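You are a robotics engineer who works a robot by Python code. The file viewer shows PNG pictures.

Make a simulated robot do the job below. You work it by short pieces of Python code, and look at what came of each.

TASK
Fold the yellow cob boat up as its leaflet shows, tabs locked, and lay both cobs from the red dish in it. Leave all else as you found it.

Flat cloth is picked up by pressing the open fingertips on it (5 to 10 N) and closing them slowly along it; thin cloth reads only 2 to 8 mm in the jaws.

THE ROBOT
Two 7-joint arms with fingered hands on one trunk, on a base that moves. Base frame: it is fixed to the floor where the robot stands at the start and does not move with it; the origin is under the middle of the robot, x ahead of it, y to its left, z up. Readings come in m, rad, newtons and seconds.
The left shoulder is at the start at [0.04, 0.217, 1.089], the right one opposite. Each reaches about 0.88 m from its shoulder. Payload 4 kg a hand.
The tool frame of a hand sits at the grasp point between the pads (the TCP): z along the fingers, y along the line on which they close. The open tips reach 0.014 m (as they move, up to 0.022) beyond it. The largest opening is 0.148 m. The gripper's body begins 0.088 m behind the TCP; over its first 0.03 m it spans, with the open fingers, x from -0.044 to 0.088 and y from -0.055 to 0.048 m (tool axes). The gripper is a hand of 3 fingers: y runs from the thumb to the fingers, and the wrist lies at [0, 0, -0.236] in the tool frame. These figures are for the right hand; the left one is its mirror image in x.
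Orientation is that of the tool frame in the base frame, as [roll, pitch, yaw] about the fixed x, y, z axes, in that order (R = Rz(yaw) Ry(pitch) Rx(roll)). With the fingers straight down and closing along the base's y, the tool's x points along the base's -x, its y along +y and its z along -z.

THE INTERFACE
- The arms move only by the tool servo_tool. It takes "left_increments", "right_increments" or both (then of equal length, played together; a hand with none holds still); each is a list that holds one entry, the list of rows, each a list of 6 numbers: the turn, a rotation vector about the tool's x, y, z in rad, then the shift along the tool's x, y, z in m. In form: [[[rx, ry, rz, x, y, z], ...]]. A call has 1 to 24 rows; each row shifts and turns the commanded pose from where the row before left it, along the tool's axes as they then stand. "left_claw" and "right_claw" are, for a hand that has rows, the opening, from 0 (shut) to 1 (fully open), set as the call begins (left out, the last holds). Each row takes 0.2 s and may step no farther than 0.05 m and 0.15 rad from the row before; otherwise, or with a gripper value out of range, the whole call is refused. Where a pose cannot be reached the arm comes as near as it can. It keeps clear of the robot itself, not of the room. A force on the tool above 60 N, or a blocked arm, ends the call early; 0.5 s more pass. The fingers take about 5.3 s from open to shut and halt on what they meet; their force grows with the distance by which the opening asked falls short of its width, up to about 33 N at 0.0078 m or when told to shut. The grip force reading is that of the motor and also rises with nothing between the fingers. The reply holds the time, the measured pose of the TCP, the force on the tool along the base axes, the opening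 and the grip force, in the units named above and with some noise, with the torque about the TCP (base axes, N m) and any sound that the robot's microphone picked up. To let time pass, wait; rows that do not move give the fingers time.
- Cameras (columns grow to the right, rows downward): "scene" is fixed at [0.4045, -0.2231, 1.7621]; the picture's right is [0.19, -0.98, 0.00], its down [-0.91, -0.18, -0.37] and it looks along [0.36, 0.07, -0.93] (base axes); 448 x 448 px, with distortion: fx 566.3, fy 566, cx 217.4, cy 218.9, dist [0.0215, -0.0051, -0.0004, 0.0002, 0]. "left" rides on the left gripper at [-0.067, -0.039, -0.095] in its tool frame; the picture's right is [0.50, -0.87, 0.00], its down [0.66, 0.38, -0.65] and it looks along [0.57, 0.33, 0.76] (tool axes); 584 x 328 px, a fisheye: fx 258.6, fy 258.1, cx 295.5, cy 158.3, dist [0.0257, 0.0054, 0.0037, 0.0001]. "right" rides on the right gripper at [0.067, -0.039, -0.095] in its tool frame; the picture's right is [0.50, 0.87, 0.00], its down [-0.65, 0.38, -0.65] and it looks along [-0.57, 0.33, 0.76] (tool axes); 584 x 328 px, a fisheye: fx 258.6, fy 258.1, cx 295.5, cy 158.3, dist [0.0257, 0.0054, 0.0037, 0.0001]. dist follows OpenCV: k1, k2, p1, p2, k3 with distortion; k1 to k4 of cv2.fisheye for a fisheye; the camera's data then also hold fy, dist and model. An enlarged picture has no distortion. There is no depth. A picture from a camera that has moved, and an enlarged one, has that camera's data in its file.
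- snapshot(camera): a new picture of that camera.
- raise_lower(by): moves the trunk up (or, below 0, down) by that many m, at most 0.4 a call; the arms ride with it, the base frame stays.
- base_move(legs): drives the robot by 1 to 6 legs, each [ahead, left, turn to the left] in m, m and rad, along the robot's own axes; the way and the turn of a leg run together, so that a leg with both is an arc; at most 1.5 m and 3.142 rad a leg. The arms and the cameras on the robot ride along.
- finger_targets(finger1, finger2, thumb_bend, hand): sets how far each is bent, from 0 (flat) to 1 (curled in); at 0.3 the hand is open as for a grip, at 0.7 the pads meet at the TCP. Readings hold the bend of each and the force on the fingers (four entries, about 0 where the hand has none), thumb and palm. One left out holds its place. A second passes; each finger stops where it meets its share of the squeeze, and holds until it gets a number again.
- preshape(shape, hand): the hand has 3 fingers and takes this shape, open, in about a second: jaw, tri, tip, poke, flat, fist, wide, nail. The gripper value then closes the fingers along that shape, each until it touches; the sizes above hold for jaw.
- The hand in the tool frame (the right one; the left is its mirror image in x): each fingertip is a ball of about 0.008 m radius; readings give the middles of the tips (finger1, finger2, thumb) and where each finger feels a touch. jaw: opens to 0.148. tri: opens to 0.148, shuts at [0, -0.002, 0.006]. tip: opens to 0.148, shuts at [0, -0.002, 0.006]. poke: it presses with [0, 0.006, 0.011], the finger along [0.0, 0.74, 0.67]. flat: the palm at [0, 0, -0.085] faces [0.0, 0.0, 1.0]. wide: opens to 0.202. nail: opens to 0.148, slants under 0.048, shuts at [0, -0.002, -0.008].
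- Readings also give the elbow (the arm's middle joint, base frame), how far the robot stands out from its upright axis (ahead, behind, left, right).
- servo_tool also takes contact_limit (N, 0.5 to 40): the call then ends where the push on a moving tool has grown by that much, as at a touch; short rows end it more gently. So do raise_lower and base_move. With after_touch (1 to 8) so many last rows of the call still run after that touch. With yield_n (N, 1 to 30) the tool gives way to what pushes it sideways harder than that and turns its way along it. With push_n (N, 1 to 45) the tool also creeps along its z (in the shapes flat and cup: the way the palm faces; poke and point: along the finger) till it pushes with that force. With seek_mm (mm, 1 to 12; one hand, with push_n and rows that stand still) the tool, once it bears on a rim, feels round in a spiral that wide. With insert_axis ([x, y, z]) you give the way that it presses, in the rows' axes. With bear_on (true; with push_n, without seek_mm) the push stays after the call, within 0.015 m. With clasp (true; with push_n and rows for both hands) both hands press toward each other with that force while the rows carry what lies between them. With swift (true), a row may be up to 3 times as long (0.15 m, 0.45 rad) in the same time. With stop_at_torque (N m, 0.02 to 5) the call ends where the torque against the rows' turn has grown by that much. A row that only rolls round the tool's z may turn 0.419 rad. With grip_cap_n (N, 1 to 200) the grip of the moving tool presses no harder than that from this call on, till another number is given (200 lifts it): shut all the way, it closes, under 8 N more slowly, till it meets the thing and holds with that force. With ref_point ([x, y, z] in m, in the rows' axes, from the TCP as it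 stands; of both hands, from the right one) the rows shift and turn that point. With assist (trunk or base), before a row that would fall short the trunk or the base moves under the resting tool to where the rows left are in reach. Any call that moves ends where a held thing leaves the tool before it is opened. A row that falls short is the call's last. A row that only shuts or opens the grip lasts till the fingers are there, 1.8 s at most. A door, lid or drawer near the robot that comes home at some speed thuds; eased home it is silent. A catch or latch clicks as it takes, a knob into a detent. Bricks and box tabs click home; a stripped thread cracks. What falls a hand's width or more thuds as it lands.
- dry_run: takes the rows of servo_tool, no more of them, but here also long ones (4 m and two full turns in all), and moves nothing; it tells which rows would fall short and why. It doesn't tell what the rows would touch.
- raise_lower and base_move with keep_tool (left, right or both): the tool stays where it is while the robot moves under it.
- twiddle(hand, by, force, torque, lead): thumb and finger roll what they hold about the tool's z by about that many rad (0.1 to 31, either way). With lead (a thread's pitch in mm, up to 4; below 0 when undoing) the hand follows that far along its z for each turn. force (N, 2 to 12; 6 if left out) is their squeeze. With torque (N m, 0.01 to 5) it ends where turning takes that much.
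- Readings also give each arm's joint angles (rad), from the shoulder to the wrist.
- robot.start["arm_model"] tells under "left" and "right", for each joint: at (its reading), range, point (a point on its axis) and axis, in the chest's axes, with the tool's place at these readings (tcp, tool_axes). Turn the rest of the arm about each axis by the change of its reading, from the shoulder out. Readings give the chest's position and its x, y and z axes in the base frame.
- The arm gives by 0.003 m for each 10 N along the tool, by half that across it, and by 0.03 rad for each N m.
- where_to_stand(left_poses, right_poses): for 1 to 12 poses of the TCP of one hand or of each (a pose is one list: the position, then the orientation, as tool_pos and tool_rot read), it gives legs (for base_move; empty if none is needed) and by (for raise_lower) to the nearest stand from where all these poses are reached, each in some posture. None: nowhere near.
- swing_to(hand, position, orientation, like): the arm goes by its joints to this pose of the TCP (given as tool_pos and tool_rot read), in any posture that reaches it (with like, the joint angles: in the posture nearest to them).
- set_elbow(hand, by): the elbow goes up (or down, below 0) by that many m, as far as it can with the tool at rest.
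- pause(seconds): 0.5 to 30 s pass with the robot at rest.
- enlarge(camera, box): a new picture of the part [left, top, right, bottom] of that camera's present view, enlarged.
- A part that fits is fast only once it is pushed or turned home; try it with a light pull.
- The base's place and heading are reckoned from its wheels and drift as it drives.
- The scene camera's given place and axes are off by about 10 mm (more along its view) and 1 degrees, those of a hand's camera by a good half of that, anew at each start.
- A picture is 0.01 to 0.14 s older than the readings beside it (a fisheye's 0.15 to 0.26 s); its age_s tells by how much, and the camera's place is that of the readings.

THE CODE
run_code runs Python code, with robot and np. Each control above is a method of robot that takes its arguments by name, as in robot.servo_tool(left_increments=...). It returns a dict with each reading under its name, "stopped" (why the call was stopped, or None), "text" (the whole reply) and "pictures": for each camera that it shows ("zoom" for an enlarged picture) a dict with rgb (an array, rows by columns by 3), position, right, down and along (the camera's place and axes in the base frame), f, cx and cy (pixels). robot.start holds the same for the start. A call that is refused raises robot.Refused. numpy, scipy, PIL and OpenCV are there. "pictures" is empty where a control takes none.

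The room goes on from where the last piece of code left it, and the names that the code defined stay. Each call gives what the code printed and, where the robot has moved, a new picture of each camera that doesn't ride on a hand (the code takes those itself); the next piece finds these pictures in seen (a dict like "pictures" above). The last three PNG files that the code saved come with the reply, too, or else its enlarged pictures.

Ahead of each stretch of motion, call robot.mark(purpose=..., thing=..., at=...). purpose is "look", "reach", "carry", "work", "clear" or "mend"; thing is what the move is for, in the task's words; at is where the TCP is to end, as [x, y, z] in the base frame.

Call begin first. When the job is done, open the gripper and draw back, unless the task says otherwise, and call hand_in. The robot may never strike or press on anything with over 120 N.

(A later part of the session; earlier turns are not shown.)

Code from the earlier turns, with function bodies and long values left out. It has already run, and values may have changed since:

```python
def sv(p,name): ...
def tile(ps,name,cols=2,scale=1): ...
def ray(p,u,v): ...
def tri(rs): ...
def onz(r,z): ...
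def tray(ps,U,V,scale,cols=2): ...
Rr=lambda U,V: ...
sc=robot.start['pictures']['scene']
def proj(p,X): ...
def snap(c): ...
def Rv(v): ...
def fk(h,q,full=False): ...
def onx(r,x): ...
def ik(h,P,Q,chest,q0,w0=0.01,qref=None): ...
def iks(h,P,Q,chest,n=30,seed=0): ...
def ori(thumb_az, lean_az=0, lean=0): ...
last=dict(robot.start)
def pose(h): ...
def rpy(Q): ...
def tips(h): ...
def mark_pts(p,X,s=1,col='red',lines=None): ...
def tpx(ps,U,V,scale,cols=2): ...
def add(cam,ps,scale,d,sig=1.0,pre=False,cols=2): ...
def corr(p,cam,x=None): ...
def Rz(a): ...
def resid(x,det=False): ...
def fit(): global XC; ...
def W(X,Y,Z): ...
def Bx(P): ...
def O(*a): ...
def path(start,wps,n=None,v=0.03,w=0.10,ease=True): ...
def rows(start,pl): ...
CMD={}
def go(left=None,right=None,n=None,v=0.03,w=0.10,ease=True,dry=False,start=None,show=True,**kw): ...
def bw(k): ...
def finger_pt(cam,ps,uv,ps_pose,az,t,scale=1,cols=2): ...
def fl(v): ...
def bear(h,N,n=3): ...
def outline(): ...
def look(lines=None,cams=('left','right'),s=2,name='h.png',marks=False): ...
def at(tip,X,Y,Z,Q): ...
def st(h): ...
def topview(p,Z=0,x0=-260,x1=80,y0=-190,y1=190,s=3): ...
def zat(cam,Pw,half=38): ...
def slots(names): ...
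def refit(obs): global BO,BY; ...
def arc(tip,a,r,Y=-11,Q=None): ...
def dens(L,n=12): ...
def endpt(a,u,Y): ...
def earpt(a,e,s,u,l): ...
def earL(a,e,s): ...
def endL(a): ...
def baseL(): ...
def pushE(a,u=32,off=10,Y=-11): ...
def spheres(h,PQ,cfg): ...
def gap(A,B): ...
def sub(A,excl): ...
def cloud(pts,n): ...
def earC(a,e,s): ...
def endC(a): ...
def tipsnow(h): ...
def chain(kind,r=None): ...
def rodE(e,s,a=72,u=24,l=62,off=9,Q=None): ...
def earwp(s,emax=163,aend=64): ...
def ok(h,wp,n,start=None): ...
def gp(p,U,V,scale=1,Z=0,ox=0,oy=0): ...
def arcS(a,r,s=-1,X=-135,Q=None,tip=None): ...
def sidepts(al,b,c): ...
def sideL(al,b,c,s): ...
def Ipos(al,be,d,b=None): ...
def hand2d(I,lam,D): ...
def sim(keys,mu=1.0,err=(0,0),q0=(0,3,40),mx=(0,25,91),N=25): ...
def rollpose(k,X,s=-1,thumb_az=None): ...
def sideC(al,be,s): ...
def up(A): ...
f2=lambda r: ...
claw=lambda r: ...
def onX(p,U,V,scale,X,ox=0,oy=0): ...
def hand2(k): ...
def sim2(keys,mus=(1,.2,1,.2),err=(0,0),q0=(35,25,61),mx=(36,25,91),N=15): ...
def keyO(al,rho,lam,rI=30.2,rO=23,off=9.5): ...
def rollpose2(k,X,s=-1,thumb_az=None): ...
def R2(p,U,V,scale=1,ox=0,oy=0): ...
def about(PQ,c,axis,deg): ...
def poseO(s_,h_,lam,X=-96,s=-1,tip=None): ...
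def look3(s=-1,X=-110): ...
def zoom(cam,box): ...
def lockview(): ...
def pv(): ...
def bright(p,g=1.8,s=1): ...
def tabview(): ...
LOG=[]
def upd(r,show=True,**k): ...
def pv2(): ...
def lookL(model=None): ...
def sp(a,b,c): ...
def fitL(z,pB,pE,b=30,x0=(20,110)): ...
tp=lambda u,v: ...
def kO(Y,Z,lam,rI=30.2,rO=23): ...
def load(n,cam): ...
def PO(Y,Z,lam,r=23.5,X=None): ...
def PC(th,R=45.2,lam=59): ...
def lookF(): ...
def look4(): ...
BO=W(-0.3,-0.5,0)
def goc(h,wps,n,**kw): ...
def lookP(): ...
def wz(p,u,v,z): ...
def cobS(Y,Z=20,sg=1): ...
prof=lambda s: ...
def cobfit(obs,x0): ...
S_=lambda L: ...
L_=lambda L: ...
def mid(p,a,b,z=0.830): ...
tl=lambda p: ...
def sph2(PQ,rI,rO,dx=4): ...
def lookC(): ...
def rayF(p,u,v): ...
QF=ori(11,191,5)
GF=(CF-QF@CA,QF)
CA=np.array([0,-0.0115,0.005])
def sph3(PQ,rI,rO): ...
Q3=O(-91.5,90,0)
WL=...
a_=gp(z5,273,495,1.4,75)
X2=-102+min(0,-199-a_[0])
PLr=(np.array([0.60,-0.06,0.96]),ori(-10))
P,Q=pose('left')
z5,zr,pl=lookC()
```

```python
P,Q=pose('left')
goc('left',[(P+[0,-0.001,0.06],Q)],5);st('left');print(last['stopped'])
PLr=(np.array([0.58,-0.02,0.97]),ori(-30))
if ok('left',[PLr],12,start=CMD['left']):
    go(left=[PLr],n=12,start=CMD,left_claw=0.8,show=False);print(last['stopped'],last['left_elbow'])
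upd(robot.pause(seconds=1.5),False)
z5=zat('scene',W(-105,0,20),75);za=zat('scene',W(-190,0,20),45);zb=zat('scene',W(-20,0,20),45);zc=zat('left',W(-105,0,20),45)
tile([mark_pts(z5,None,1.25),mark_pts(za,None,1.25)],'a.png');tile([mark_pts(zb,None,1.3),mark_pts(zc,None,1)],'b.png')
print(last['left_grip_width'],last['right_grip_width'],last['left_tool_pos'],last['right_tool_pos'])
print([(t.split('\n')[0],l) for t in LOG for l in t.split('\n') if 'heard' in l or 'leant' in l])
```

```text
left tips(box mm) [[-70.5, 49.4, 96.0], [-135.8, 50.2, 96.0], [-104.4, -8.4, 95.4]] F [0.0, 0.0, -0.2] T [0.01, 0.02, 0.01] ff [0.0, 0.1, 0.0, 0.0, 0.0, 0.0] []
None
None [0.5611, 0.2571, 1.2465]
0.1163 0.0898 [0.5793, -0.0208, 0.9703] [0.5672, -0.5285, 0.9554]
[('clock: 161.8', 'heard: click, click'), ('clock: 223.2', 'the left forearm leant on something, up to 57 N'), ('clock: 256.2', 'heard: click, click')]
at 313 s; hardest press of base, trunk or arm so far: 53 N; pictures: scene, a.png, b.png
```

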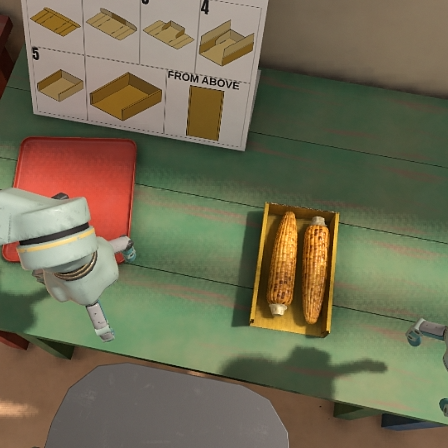

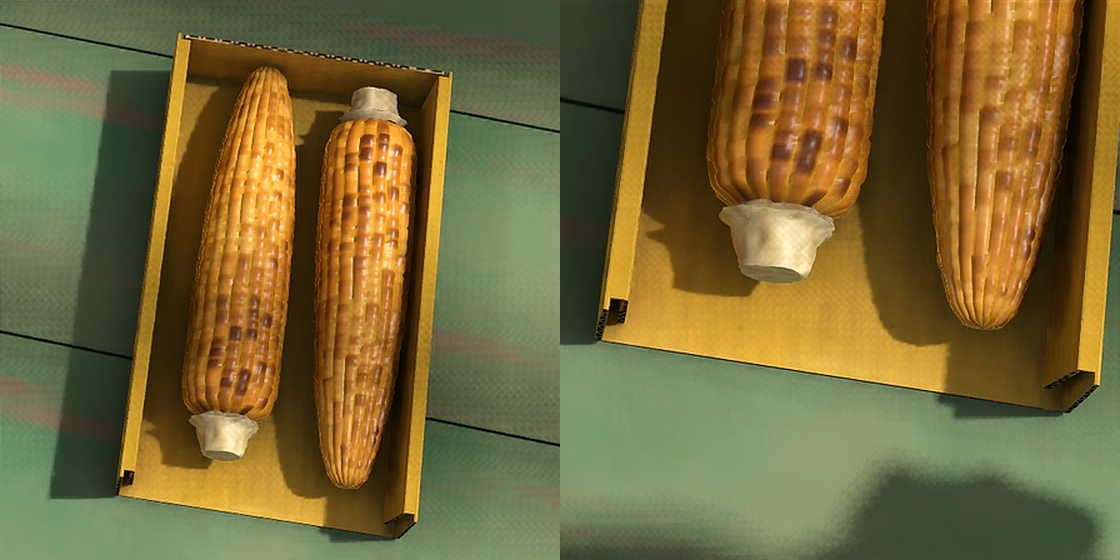

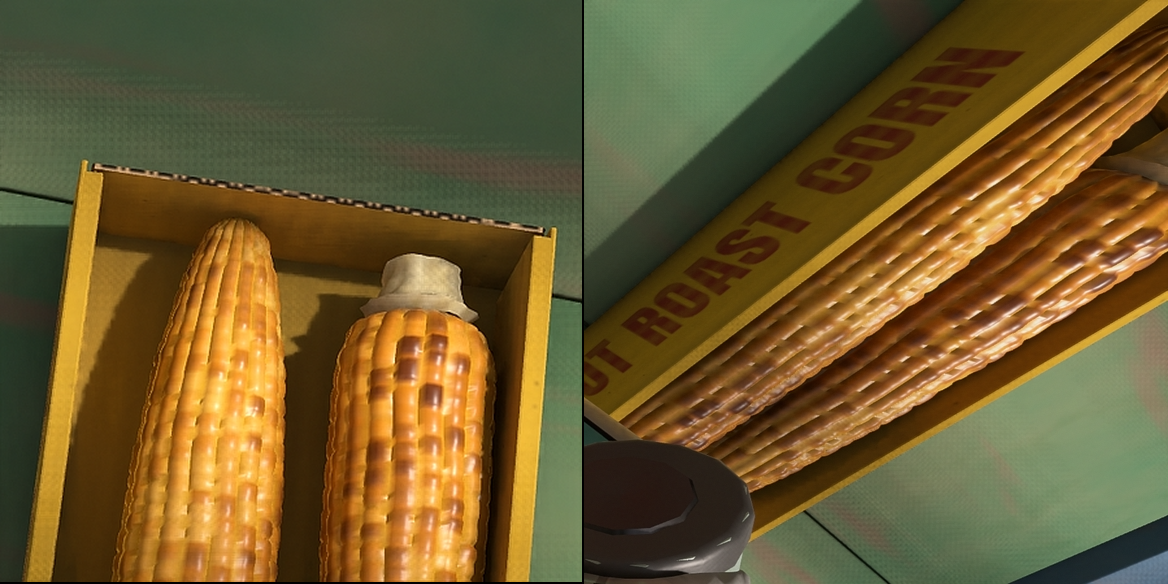

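```python
now=snap('scene')
tile([mark_pts(sc,None,1.25),mark_pts(now,None,1.25)],'a.png')
print('end wall top',gp(zb,96,166,1.3,43),gp(zb,544,230,1.3,43))
print('left wall top/foot',gp(za,603-560,312,1.25,44),gp(za,599-560,339,1.25,0),'right',gp(za,1097-560,388,1.25,44),gp(za,1067-560,411,1.25,0))
print('cob2',gp(z5,266,68,1.25,24),gp(z5,222,456,1.25,22),'cob1',gp(z5,375,88,1.25,33),gp(z5,344,489,1.25,22))
```

```text
end wall top [-0.0829 60.2043] [  0.4516 -61.7306]
left wall top/foot [-212.3627   63.5031] [-210.512    61.9736] right [-211.9671  -65.117 ] [-210.0753  -65.4397]
cob2 [-2.1125 19.7424] [-190.7035   18.8657] cob1 [ -8.0077 -31.4412] [-196.9059  -36.3401]
at 313 s; hardest press of base, trunk or arm so far: 53 N; pictures: a.png
```

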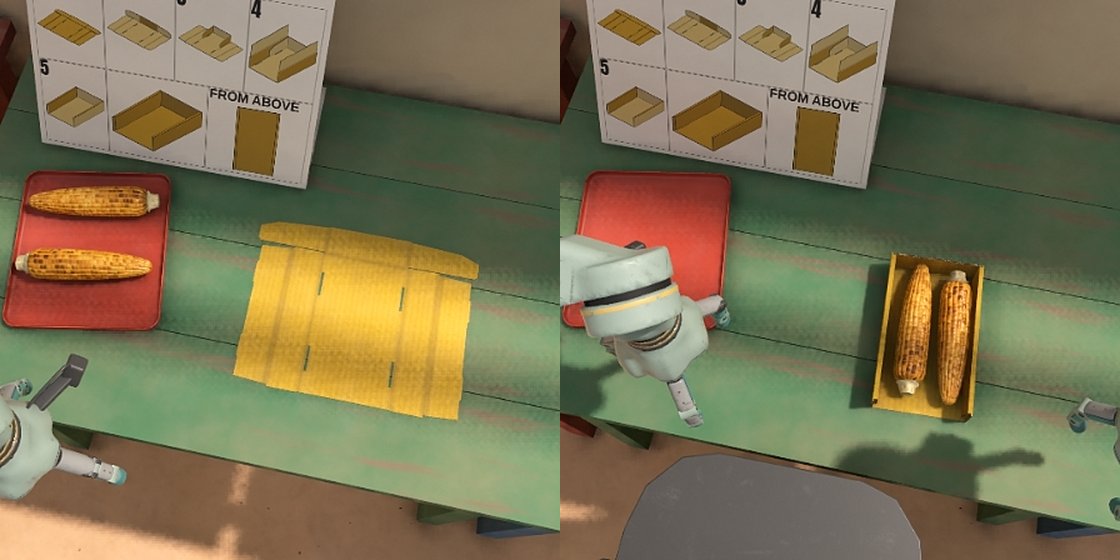

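Request:
hand_in()

```text
Handed in.
```

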